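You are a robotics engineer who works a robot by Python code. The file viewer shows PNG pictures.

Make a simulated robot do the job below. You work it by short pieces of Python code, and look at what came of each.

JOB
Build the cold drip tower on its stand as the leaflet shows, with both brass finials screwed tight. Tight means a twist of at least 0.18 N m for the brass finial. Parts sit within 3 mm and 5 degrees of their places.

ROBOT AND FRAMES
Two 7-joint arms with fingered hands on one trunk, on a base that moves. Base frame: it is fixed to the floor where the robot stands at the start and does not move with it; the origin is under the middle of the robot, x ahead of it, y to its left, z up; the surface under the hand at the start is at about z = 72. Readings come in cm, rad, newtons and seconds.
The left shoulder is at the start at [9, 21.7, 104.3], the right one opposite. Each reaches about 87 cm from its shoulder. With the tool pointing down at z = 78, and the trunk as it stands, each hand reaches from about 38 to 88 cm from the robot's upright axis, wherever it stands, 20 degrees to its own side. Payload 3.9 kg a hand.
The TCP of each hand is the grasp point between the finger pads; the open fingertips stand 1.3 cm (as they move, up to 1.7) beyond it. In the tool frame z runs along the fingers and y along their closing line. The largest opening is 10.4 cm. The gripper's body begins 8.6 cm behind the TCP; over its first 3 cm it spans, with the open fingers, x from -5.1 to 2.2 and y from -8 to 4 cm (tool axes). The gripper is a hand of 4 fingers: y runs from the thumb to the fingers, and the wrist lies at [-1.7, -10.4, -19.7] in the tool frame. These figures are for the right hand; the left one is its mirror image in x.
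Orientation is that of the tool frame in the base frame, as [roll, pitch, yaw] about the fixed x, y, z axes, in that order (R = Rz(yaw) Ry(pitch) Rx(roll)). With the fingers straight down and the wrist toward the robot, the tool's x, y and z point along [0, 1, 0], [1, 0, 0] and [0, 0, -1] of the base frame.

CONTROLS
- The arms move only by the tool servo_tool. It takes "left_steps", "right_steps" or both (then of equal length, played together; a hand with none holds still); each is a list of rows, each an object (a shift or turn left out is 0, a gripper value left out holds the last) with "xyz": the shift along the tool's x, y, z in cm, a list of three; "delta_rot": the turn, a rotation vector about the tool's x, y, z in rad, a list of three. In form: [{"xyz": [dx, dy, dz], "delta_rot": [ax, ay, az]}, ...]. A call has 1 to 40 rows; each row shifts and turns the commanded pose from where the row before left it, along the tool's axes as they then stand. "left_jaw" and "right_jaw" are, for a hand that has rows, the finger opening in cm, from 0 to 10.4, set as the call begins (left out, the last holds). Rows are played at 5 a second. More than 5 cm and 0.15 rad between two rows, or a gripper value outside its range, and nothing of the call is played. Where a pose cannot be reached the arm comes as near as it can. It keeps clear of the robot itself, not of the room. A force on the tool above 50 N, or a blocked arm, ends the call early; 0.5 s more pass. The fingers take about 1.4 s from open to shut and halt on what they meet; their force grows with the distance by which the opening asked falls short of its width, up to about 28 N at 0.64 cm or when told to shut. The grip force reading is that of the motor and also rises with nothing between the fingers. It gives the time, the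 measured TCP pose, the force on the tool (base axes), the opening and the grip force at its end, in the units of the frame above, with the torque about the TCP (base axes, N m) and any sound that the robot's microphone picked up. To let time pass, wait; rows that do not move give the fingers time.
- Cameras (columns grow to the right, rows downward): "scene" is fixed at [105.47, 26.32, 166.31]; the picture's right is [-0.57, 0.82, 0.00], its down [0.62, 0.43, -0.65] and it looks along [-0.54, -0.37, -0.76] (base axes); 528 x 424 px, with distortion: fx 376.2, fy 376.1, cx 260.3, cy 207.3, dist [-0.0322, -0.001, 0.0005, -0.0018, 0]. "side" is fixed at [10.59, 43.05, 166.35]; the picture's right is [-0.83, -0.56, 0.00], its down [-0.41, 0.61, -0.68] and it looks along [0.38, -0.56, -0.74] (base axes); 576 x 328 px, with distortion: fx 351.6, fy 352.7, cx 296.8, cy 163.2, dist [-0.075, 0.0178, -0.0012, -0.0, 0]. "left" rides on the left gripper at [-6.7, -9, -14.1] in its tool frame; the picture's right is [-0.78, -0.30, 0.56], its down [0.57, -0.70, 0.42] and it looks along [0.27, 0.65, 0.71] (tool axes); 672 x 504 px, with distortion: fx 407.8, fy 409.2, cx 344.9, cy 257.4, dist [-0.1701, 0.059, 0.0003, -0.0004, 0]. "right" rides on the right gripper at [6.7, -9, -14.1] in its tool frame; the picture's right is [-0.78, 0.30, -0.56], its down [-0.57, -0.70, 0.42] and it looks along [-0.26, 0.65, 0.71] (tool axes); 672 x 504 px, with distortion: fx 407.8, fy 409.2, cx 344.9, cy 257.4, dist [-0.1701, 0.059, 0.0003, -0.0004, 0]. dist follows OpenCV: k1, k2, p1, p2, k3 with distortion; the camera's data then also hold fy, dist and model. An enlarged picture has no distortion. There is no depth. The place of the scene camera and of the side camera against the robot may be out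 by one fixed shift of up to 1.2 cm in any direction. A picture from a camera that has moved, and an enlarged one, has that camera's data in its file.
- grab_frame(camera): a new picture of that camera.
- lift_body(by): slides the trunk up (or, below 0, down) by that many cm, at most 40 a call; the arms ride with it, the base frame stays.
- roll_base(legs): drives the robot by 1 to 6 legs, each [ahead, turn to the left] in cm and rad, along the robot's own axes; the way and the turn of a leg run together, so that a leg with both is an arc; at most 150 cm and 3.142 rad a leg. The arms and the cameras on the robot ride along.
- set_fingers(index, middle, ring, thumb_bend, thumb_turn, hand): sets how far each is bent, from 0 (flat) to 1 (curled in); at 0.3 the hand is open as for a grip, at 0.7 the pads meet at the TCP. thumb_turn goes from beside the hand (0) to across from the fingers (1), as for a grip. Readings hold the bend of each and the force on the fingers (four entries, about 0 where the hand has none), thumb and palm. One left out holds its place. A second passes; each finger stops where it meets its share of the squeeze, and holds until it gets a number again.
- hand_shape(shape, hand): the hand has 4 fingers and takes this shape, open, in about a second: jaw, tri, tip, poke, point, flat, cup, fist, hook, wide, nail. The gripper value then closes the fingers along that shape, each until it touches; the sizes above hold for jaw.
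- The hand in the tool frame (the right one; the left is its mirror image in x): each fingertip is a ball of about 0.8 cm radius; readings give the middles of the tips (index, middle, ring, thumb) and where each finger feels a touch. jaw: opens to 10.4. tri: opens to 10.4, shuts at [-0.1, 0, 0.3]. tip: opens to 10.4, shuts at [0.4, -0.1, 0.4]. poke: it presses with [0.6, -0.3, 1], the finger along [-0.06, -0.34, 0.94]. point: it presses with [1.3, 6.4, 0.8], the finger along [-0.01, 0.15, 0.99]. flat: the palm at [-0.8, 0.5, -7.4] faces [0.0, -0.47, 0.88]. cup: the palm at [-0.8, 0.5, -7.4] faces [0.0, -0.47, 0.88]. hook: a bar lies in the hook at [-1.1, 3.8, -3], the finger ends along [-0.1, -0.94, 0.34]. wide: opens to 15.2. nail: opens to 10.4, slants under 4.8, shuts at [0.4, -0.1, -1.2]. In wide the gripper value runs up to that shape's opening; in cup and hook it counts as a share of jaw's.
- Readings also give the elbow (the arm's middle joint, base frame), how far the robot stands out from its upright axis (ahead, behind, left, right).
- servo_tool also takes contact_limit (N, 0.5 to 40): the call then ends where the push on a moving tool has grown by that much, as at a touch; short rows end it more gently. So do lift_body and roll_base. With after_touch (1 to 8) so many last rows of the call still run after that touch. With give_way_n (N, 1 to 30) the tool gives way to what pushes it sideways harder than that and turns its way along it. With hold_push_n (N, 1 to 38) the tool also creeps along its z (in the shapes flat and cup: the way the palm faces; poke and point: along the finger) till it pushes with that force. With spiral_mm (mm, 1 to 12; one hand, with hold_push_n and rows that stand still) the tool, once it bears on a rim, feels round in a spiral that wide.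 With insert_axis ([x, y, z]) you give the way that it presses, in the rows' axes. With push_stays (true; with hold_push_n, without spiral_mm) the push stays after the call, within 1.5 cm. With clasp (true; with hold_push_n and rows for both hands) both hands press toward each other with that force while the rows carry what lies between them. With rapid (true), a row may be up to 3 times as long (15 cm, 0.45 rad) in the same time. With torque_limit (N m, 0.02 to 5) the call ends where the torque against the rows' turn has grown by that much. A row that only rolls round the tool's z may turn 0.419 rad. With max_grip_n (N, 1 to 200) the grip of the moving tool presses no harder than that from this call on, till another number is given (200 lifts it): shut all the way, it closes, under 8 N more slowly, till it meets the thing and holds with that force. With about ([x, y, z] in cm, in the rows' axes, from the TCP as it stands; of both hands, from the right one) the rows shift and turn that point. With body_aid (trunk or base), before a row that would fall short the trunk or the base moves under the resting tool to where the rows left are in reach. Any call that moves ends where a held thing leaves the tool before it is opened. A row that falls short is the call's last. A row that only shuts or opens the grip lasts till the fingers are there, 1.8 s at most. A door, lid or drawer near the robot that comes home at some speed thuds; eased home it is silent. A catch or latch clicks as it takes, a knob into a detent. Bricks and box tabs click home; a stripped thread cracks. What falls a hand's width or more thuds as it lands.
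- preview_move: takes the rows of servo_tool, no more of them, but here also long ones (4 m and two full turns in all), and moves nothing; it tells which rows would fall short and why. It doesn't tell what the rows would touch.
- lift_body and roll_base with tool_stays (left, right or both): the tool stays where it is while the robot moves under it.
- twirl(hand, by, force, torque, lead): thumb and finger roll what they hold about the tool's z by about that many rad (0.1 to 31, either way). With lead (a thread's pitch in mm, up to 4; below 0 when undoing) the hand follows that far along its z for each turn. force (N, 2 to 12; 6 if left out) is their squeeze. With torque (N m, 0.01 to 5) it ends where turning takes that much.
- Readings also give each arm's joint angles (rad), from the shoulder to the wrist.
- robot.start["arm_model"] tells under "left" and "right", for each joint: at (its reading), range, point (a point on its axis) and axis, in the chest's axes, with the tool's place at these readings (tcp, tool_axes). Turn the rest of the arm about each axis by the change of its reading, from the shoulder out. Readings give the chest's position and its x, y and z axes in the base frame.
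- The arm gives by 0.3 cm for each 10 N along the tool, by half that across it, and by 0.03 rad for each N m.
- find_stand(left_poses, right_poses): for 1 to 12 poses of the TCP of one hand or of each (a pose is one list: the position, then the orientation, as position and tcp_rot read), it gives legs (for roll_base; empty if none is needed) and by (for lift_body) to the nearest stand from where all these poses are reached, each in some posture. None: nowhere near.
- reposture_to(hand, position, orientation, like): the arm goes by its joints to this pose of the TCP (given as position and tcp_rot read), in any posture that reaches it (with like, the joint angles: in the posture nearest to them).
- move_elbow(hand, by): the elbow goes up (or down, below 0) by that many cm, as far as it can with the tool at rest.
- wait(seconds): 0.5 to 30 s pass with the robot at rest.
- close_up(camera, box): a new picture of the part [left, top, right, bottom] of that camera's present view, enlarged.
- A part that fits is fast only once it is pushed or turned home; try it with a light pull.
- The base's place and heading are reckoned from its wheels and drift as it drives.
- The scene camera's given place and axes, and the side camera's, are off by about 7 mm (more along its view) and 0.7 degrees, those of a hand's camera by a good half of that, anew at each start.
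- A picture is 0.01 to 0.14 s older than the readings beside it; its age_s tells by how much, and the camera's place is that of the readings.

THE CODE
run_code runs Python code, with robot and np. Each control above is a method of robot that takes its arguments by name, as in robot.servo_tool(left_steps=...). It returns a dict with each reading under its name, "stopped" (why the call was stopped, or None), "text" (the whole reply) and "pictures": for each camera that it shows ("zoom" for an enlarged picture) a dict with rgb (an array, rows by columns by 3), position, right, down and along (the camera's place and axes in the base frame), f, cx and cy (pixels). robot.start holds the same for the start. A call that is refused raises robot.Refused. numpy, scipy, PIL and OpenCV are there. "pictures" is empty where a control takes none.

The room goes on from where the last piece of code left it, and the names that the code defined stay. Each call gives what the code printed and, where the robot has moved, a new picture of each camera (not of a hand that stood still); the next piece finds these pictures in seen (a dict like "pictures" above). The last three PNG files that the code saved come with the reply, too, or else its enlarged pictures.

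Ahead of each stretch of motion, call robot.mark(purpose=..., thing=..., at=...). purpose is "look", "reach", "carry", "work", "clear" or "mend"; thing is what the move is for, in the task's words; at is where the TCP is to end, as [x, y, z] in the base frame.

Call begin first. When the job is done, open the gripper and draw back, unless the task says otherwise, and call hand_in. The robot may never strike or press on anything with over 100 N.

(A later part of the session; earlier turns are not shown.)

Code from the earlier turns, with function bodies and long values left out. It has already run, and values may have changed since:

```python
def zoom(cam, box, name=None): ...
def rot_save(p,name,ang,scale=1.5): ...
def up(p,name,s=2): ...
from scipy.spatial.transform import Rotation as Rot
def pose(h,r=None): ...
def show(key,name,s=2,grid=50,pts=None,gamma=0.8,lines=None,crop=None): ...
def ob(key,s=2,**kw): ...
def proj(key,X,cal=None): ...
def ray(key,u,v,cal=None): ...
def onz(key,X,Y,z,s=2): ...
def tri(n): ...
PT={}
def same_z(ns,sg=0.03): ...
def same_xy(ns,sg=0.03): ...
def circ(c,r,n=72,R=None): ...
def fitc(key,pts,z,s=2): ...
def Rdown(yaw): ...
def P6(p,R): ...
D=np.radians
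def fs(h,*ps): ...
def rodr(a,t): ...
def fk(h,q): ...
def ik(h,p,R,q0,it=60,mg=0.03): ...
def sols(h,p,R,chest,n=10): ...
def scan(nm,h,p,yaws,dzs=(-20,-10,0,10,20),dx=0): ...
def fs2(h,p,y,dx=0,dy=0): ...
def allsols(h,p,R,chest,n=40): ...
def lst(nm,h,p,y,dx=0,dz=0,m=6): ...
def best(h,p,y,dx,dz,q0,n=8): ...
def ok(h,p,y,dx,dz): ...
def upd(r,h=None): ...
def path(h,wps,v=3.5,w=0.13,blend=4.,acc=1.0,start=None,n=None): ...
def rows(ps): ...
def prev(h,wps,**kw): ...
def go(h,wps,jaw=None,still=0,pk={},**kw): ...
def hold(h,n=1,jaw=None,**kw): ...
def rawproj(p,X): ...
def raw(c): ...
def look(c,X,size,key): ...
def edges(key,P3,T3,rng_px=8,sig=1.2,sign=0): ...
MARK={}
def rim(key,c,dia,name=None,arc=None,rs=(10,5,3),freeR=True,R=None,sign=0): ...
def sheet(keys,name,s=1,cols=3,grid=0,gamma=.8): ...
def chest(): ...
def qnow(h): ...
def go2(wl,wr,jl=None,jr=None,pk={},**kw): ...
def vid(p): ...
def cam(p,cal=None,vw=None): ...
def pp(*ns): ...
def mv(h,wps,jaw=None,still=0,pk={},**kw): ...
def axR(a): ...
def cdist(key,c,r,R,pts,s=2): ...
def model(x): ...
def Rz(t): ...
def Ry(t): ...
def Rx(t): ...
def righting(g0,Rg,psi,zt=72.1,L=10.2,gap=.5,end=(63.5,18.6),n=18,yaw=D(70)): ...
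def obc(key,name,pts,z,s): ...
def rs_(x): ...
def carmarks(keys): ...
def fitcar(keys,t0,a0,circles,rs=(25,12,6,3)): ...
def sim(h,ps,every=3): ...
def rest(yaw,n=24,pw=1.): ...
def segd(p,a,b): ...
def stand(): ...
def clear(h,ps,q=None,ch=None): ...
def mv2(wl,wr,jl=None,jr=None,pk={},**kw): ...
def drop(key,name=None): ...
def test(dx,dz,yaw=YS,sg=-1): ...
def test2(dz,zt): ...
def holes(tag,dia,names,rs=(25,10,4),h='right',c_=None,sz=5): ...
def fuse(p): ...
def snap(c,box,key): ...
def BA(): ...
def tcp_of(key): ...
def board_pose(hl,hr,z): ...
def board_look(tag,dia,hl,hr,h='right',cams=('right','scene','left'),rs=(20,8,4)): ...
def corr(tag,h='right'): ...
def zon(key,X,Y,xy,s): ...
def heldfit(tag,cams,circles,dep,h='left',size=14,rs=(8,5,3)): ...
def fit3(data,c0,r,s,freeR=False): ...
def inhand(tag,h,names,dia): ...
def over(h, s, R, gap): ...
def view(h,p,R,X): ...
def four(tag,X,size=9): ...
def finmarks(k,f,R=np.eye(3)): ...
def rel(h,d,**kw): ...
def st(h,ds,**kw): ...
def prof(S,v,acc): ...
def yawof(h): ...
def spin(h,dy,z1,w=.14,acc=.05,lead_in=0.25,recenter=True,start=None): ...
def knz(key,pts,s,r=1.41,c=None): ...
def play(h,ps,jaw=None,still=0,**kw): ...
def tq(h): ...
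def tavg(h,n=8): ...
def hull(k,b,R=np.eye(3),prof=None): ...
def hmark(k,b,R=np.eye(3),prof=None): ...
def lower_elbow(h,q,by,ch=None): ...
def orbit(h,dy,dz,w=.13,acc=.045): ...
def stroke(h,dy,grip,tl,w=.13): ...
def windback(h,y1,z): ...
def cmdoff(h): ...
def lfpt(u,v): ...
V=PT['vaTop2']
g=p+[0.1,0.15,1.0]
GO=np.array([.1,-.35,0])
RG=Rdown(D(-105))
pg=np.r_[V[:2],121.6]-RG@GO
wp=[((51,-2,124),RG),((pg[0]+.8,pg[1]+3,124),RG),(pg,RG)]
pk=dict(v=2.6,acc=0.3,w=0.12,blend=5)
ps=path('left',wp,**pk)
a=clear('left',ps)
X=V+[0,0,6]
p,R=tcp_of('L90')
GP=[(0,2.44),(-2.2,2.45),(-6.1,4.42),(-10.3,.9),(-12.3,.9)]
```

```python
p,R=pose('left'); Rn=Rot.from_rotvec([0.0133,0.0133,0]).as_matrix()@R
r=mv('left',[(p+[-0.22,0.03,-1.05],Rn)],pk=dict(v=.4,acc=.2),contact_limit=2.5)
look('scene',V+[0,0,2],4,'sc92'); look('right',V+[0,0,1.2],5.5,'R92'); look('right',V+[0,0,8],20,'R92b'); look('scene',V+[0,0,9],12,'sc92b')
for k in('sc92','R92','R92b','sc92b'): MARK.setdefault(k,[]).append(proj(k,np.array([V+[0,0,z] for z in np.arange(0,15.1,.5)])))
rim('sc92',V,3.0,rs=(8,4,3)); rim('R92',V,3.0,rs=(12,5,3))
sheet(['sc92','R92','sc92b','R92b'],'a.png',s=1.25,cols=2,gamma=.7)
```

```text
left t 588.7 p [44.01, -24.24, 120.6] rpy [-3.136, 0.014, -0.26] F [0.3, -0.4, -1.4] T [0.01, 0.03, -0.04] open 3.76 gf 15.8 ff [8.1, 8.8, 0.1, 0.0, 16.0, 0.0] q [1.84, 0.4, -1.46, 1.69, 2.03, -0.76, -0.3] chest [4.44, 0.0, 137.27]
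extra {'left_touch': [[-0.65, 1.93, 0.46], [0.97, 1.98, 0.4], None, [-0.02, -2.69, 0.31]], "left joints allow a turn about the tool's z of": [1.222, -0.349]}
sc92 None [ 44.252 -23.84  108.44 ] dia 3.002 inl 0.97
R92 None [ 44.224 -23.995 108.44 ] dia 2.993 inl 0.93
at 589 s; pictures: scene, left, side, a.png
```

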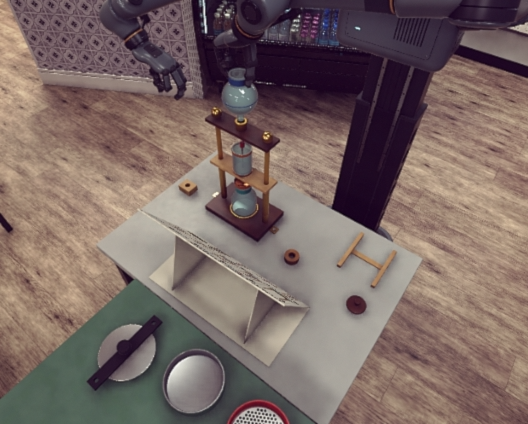

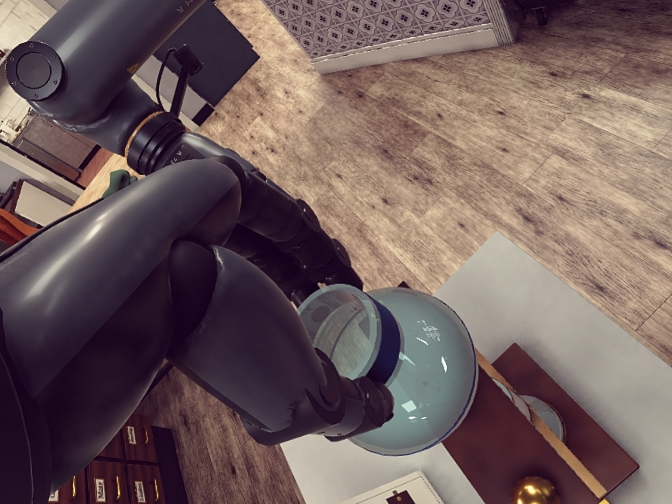

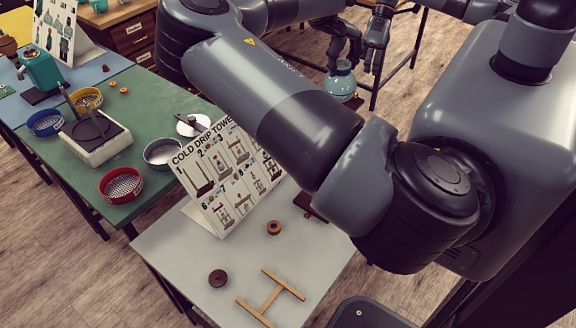

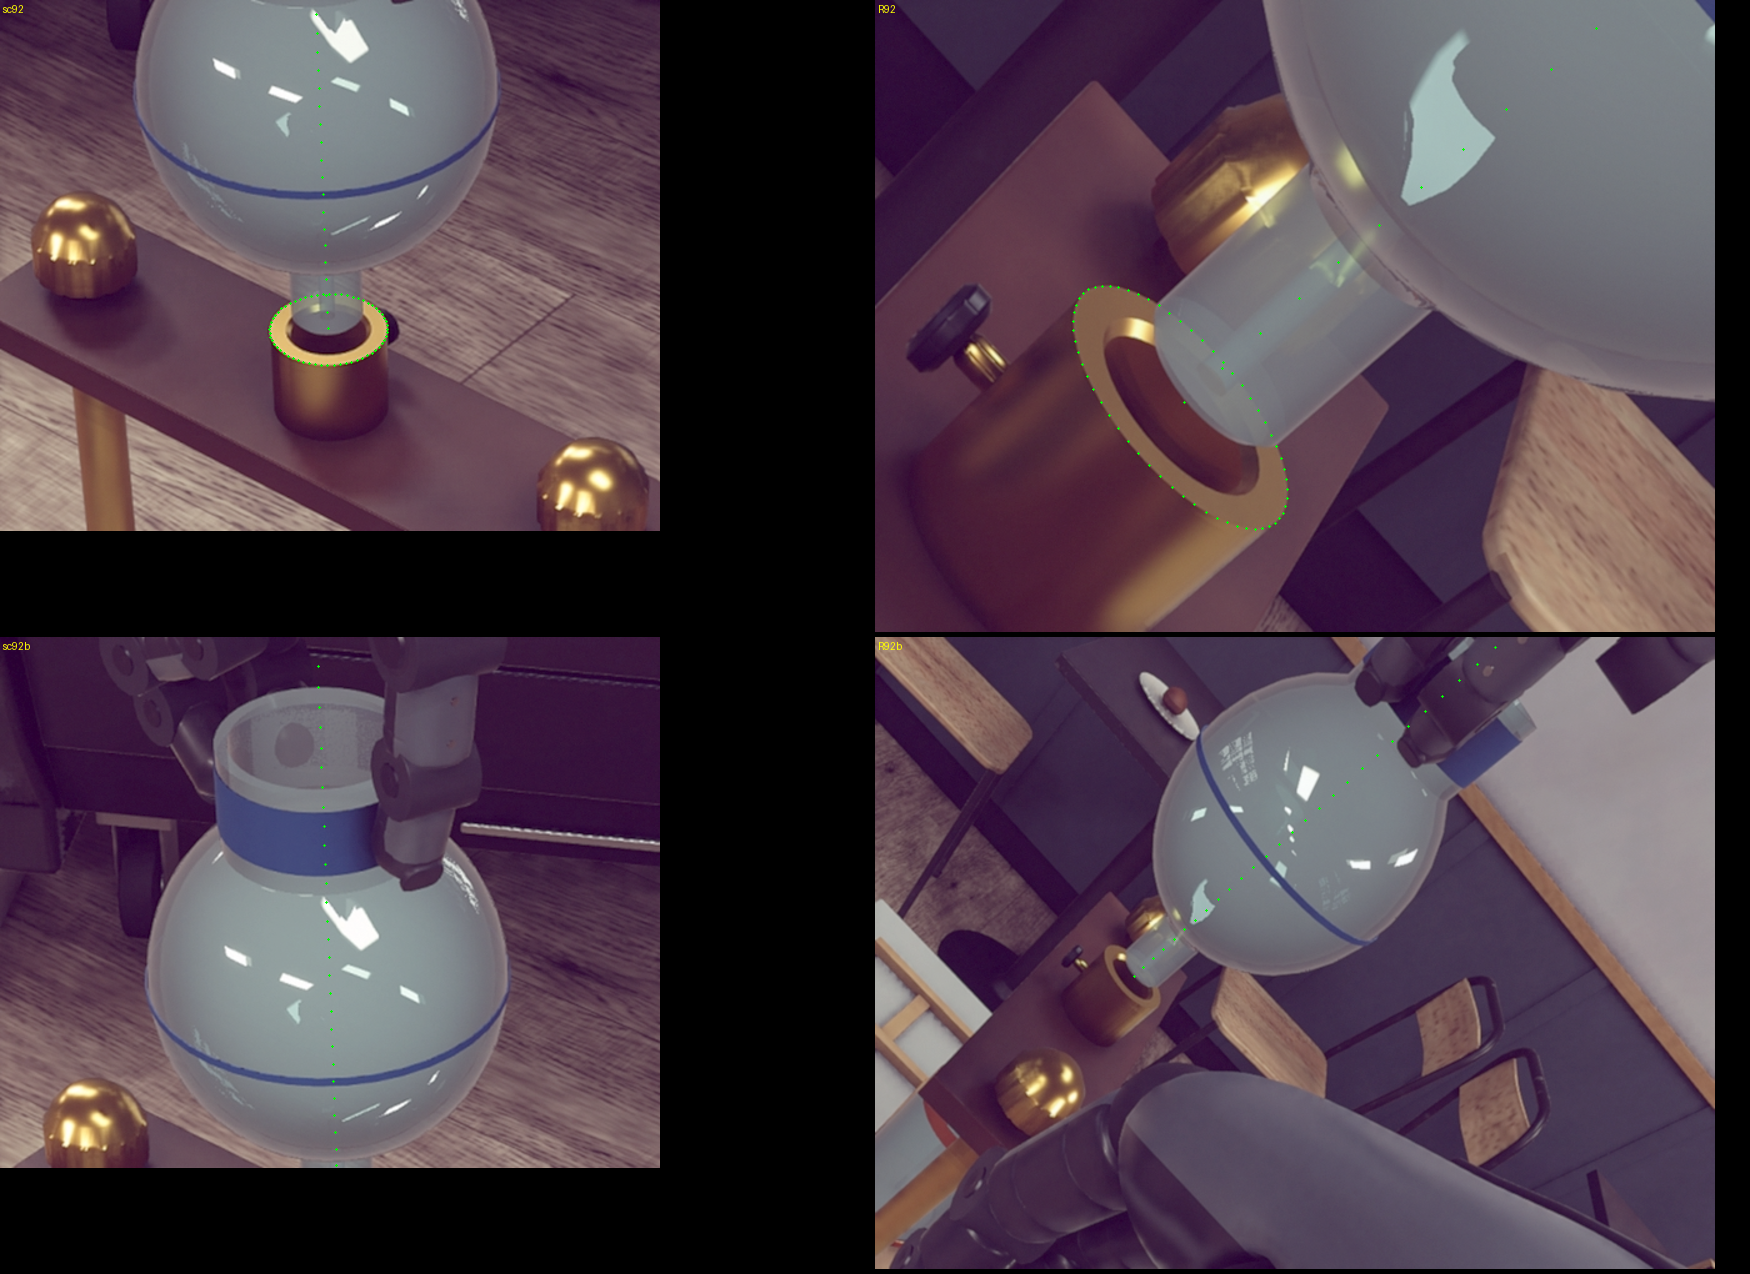

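```python
r=st('left',[(0,0,-.1),(0,0,-.15),(0,0,-.15),(0,0,-.2),(0,0,-.25),(0,0,-.3),(0,0,-.3),(0,0,-.3),(0,0,-.25),(0,0,-.2),(0,0,-.15)]+[(0,0,-.1)]*8,contact_limit=3)
look('scene',V+[0,0,2],4,'sc93'); look('right',V+[0,0,0.2],5.5,'R93'); look('right',V+[0,0,6],20,'R93b'); look('scene',V+[0,0,7],12,'sc93b')
for k in('sc93','R93','R93b','sc93b'): MARK.setdefault(k,[]).append(proj(k,np.array([V+[0,0,z] for z in np.arange(0,12.1,.5)])))
sheet(['sc93','R93','sc93b','R93b'],'a.png',s=1.25,cols=2,gamma=.7)
```

```text
left t 591.8 p [43.81, -24.16, 118.35] rpy [-3.135, 0.012, -0.261] F [0.2, -0.3, -1.6] T [-0.01, 0.02, 0.0] open 3.75 gf 16.0 ff [7.8, 9.0, 0.1, 0.0, 16.1, 0.0] q [1.81, 0.38, -1.49, 1.7, 1.99, -0.72, -0.29] chest [4.46, -0.01, 137.27]
STOPPED: stopped in row 13 (left hand): the force on the tool changed by as much as was asked; the commanded pose now lies on the row's line, as far along as the tool got
extra {'left_touch': [[-0.75, 1.93, 0.38], [0.85, 2.02, 0.42], None, [-0.04, -2.69, 0.41]], "left joints allow a turn about the tool's z of": [1.222, -0.349], 'stopped in row 13 (left hand)': "the force on the tool changed by as much as was asked; the commanded pose now lies on the row's line, as far along as the tool got"}
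at 592 s; pictures: scene, left, side, a.png
```

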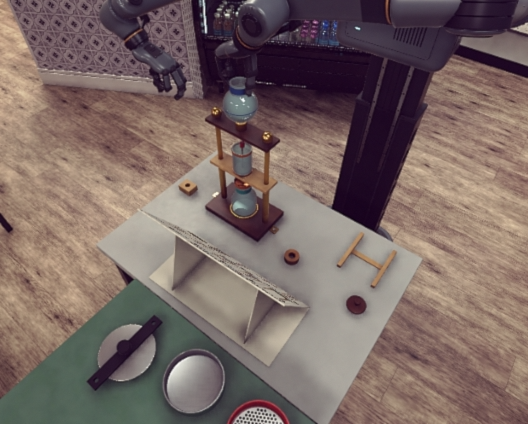

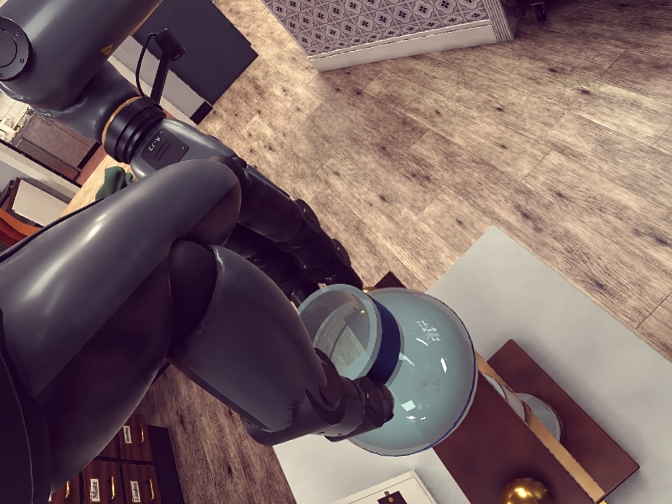

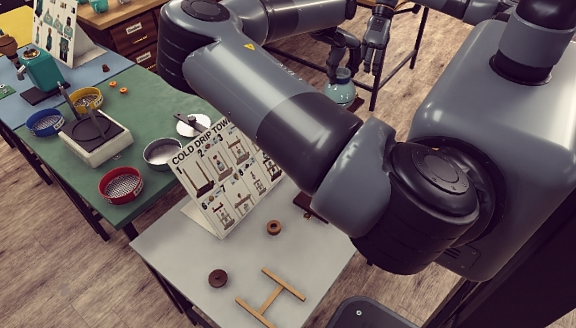

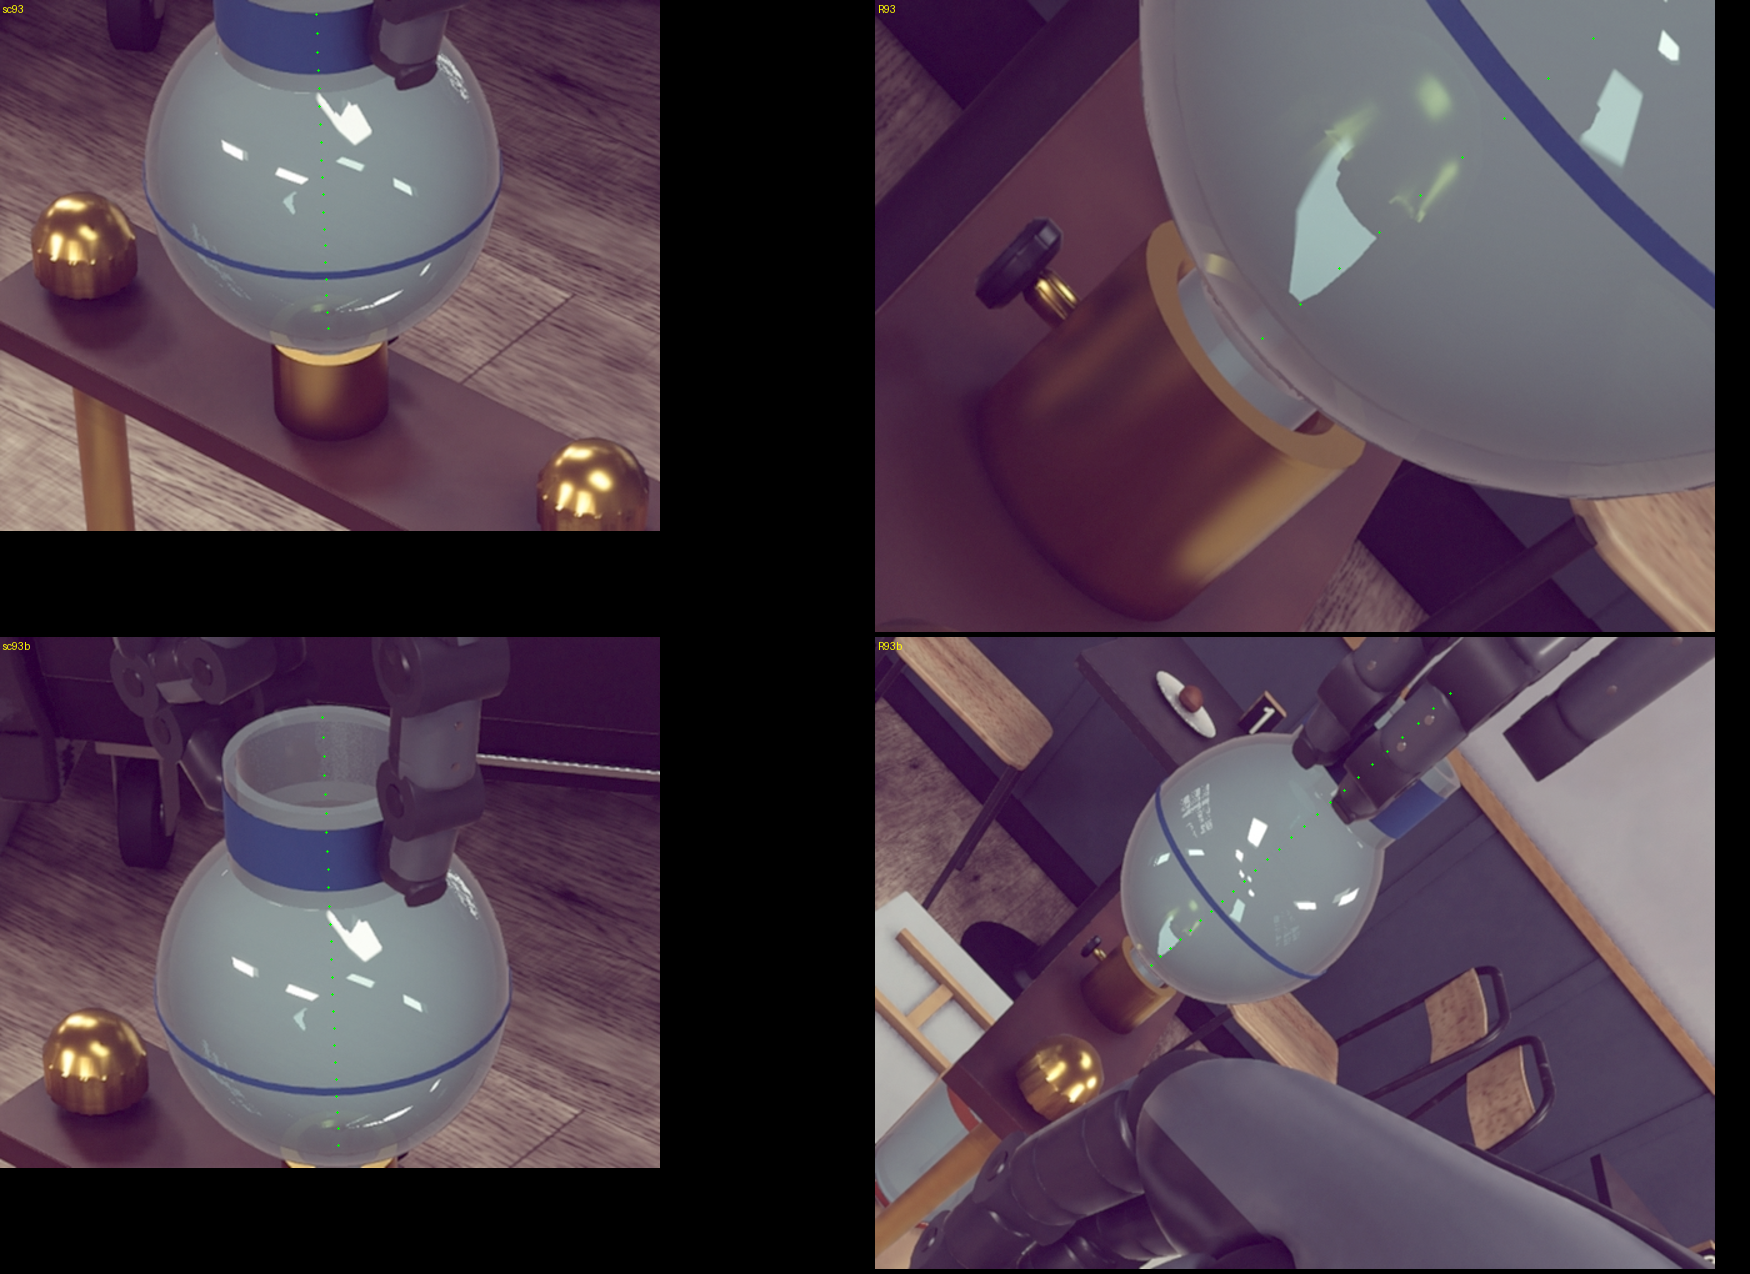

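```python
robot.mark(purpose='work',thing='glass globe',at=[43.8,-24.2,118.2])
r=st('left',[(0,0,-.06)]*10,contact_limit=6)
r=upd(robot.wait(seconds=0.5),'left')
look('scene',V+[0,0,2],4,'sc94'); look('right',V+[0,0,0.2],5.5,'R94')
for k in('sc94','R94'): MARK.setdefault(k,[]).append(proj(k,np.array([V+[0,0,z] for z in np.arange(0,12.1,.5)])))
# depth of the empty socket, from the picture taken over the valve in its block
MARK['R80']=[proj('R80',circ(PT['vaTop']-[0,0,d_],.96,40)) for d_ in(1.9,2.3)]
sheet(['sc94','R94','R80'],'a.png',s=1.25,cols=2,gamma=.6)
```

```text
left t 594.2 p [43.87, -24.21, 118.16] rpy [-3.135, 0.012, -0.261] F [0.1, -0.1, 0.2] T [-0.01, 0.02, 0.02] open 3.75 gf 16.3 ff [7.9, 9.1, 0.0, 0.0, 16.2, 0.1] q [1.8, 0.38, -1.48, 1.7, 1.99, -0.72, -0.3] chest [4.43, 0.0, 137.27]
STOPPED: stopped in row 9 (left hand): the force on the tool changed by as much as was asked; the commanded pose now lies on the row's line, as far along as the tool got
extra {'left_touch': [[-0.68, 1.93, 0.42], [0.84, 1.99, 0.44], None, [-0.01, -2.68, 0.31]], "left joints allow a turn about the tool's z of": [1.222, -0.349], 'stopped in row 9 (left hand)': "the force on the tool changed by as much as was asked; the commanded pose now lies on the row's line, as far along as the tool got"}
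left t 594.7 p [43.88, -24.21, 118.16] rpy [-3.135, 0.012, -0.261] F [-0.6, 0.5, -0.4] T [0.0, 0.01, -0.01] open 3.75 gf 16.6 ff [7.8, 9.1, 0.1, 0.1, 16.1, 0.1] q [1.8, 0.38, -1.48, 1.7, 1.99, -0.72, -0.3] chest [4.42, 0.01, 137.28]
extra {'left_mean force': [-0.02, -0.1, 0.35], 'left_touch': [[-0.66, 1.96, 0.43], [0.86, 2.01, 0.4], None, [-0.08, -2.7, 0.31]], 'right_mean force': [0.46, -0.1, -0.21]}
at 595 s; pictures: scene, side, a.png
```

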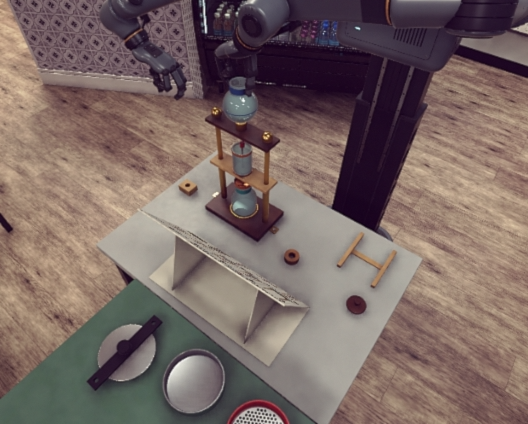

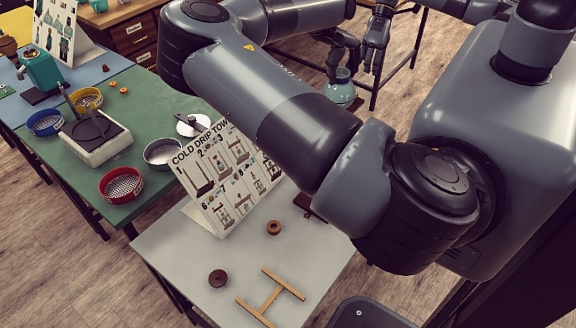

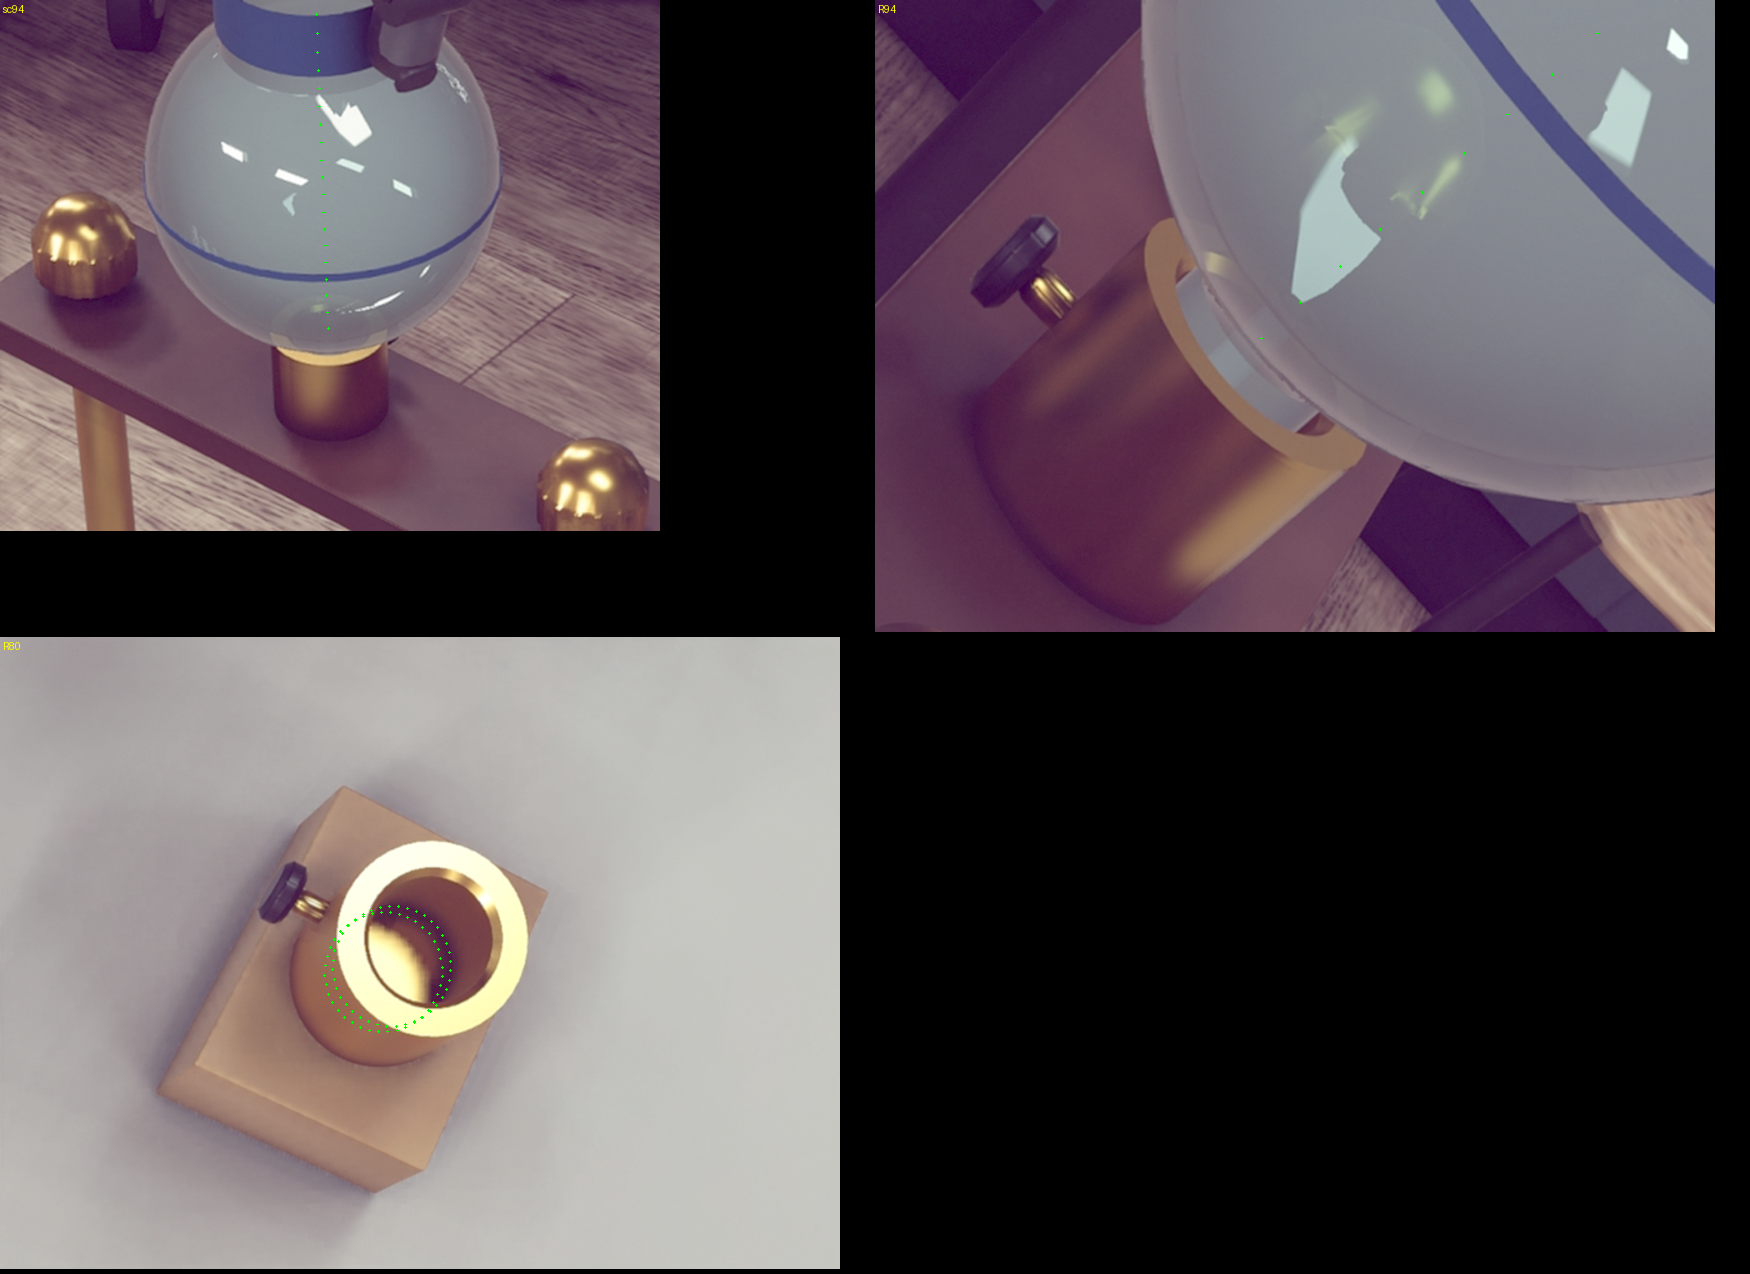

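```python
robot.mark(purpose='clear',thing='glass globe',at=[43.9,-24.2,123.5])
r=hold('left',4,jaw=7.2); assert r['left_opening']>6
p,R=pose('left'); lt=PT['lidTop']
robot.mark(purpose='reach',thing='dark lid',at=[53.6,20.6,75.0])
wp=[((p[0],p[1],124.5),None),((48.5,-7,124),RG),((lt[0],lt[1]-1,100),RG),((lt[0],lt[1],80),RG)]
pk=dict(v=2.8,acc=0.3,w=0.12,blend=4); ps=path('left',wp,**pk); a=clear('left',ps); print(len(ps),np.round(a[:12,:3],1).tolist(),a[:,6].max())
print(robot.preview_move(left_steps=rows(ps))['text'])
look('side',lt-[0,0,1],6,'sd95'); look('scene',lt-[0,0,1],6,'sc95'); look('scene',V+[0,0,7],12,'sc95b'); look('right',V+[0,0,6],20,'R95b')
for k in('R95b','sc95b'): MARK.setdefault(k,[]).append(proj(k,np.array([V+[0,0,z] for z in np.arange(0,12.1,.5)])))
sheet(['sc95','sd95','sc95b','R95b'],'a.png',s=1.25,cols=2,gamma=.6)
```

```text
left t 596.6 p [43.88, -24.2, 118.14] rpy [-3.135, 0.012, -0.261] F [0.6, 0.3, -0.5] T [-0.01, -0.02, 0.02] open 7.39 gf 0.0 ff [0.0, 0.0, 0.1, 0.0, 0.0, 0.0] q [1.8, 0.38, -1.48, 1.7, 1.99, -0.72, -0.3] chest [4.43, 0.01, 137.28]
extra {'left_mean force': [-0.11, -0.05, 0.04], 'right_mean force': [0.02, 0.06, 0.06], "left joints allow a turn about the tool's z of": [1.222, -0.349]}
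min link-axis to post 29.3 max err 0.02 min|q6| 0.73 max q step 0.08 end q [ 0.86  0.76 -1.46  1.09  2.18 -0.9  -1.8 ] elbow [ 34.  37. 124.]
39 [[43.9, -24.2, 118.3], [43.9, -24.2, 118.9], [43.9, -24.2, 119.7], [43.9, -24.2, 120.7], [43.9, -24.1, 122.1], [44.0, -23.7, 123.3], [44.3, -22.7, 124.2], [44.8, -20.7, 124.4], [45.5, -18.2, 124.3], [46.2, -15.6, 124.2], [46.9, -12.9, 124.2], [47.6, -10.2, 124.1]] 2.047263457283982
every row is in reach
left fingertips at the last pose, as now bent (base frame): [[51.3, 16.7, 79.7], [53.4, 16.2, 79.7], [56.6, 20.6, 85.5], [54.7, 25.1, 79.8]]
at 597 s; pictures: scene, left, side, a.png
```

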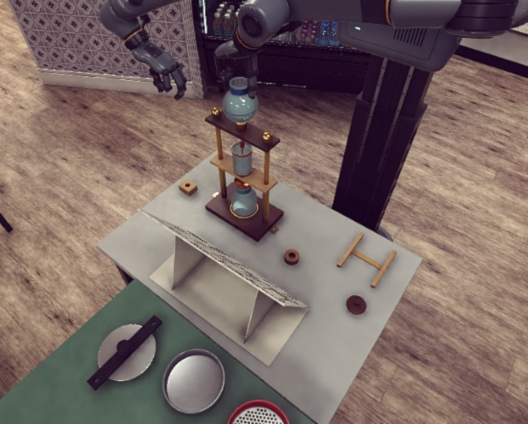

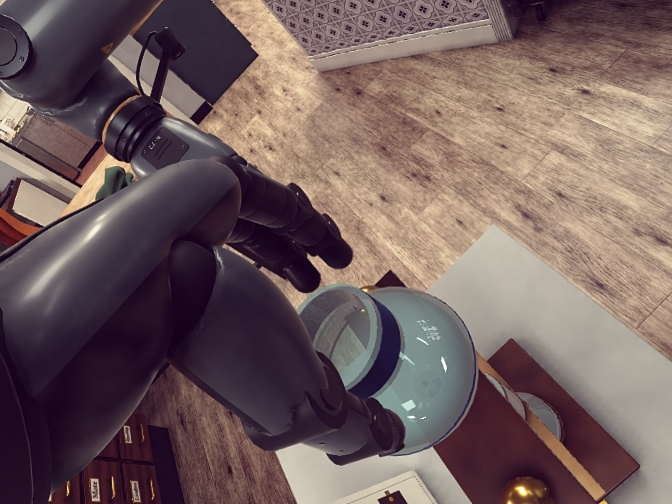

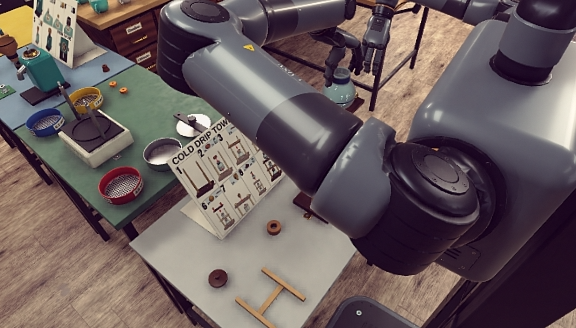

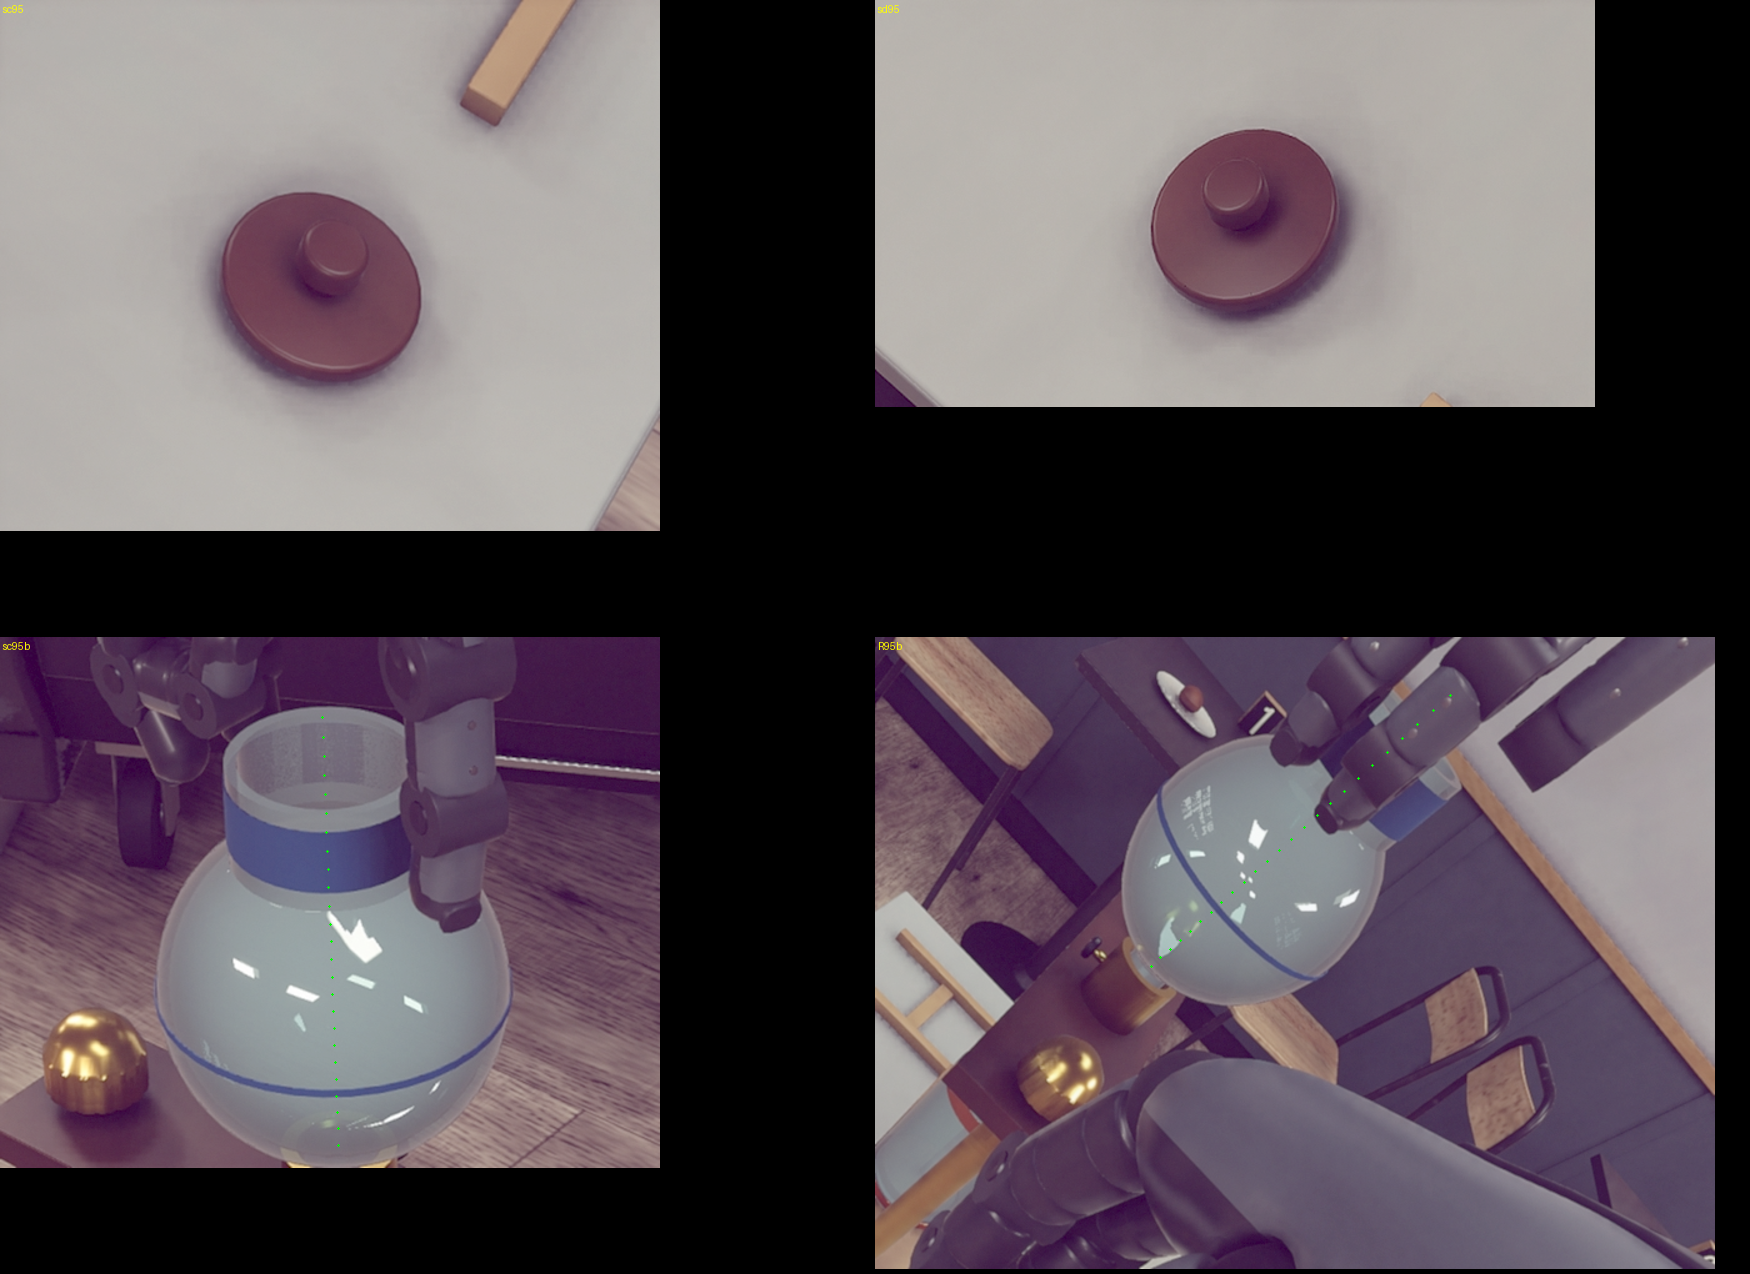

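```python
r=mv('left',wp,pk=pk)
look('left',lt-[0,0,1],8,'L96'); look('scene',lt,6,'sc96'); look('scene',V+[0,0,7],12,'sc96b'); look('right',V+[0,0,6],20,'R96b'); look('side',V+[0,0,6],14,'sd96b')
for k in('R96b','sc96b','sd96b'): MARK.setdefault(k,[]).append(proj(k,np.array([V+[0,0,z] for z in np.arange(0,12.1,.5)])))
sheet(['sc96','L96'],'a.png',s=1.25,cols=2,gamma=.6); sheet(['sc96b','R96b','sd96b'],'b.png',s=1.25,cols=2,gamma=.7)
```

```text
left t 604.5 p [53.62, 20.69, 80.03] rpy [3.138, 0.004, -0.26] F [-0.4, 0.7, -0.2] T [0.0, -0.01, 0.05] open 7.39 gf 0.1 ff [0.0, 0.0, 0.0, 0.1, 0.1, 0.1] q [0.85, 0.77, -1.45, 1.1, 2.17, -0.9, -1.79] chest [4.44, 0.02, 137.25]
extra {"left joints allow a turn about the tool's z of": [1.92, -1.396]}
at 605 s; pictures: scene, left, side, a.png, b.png
```

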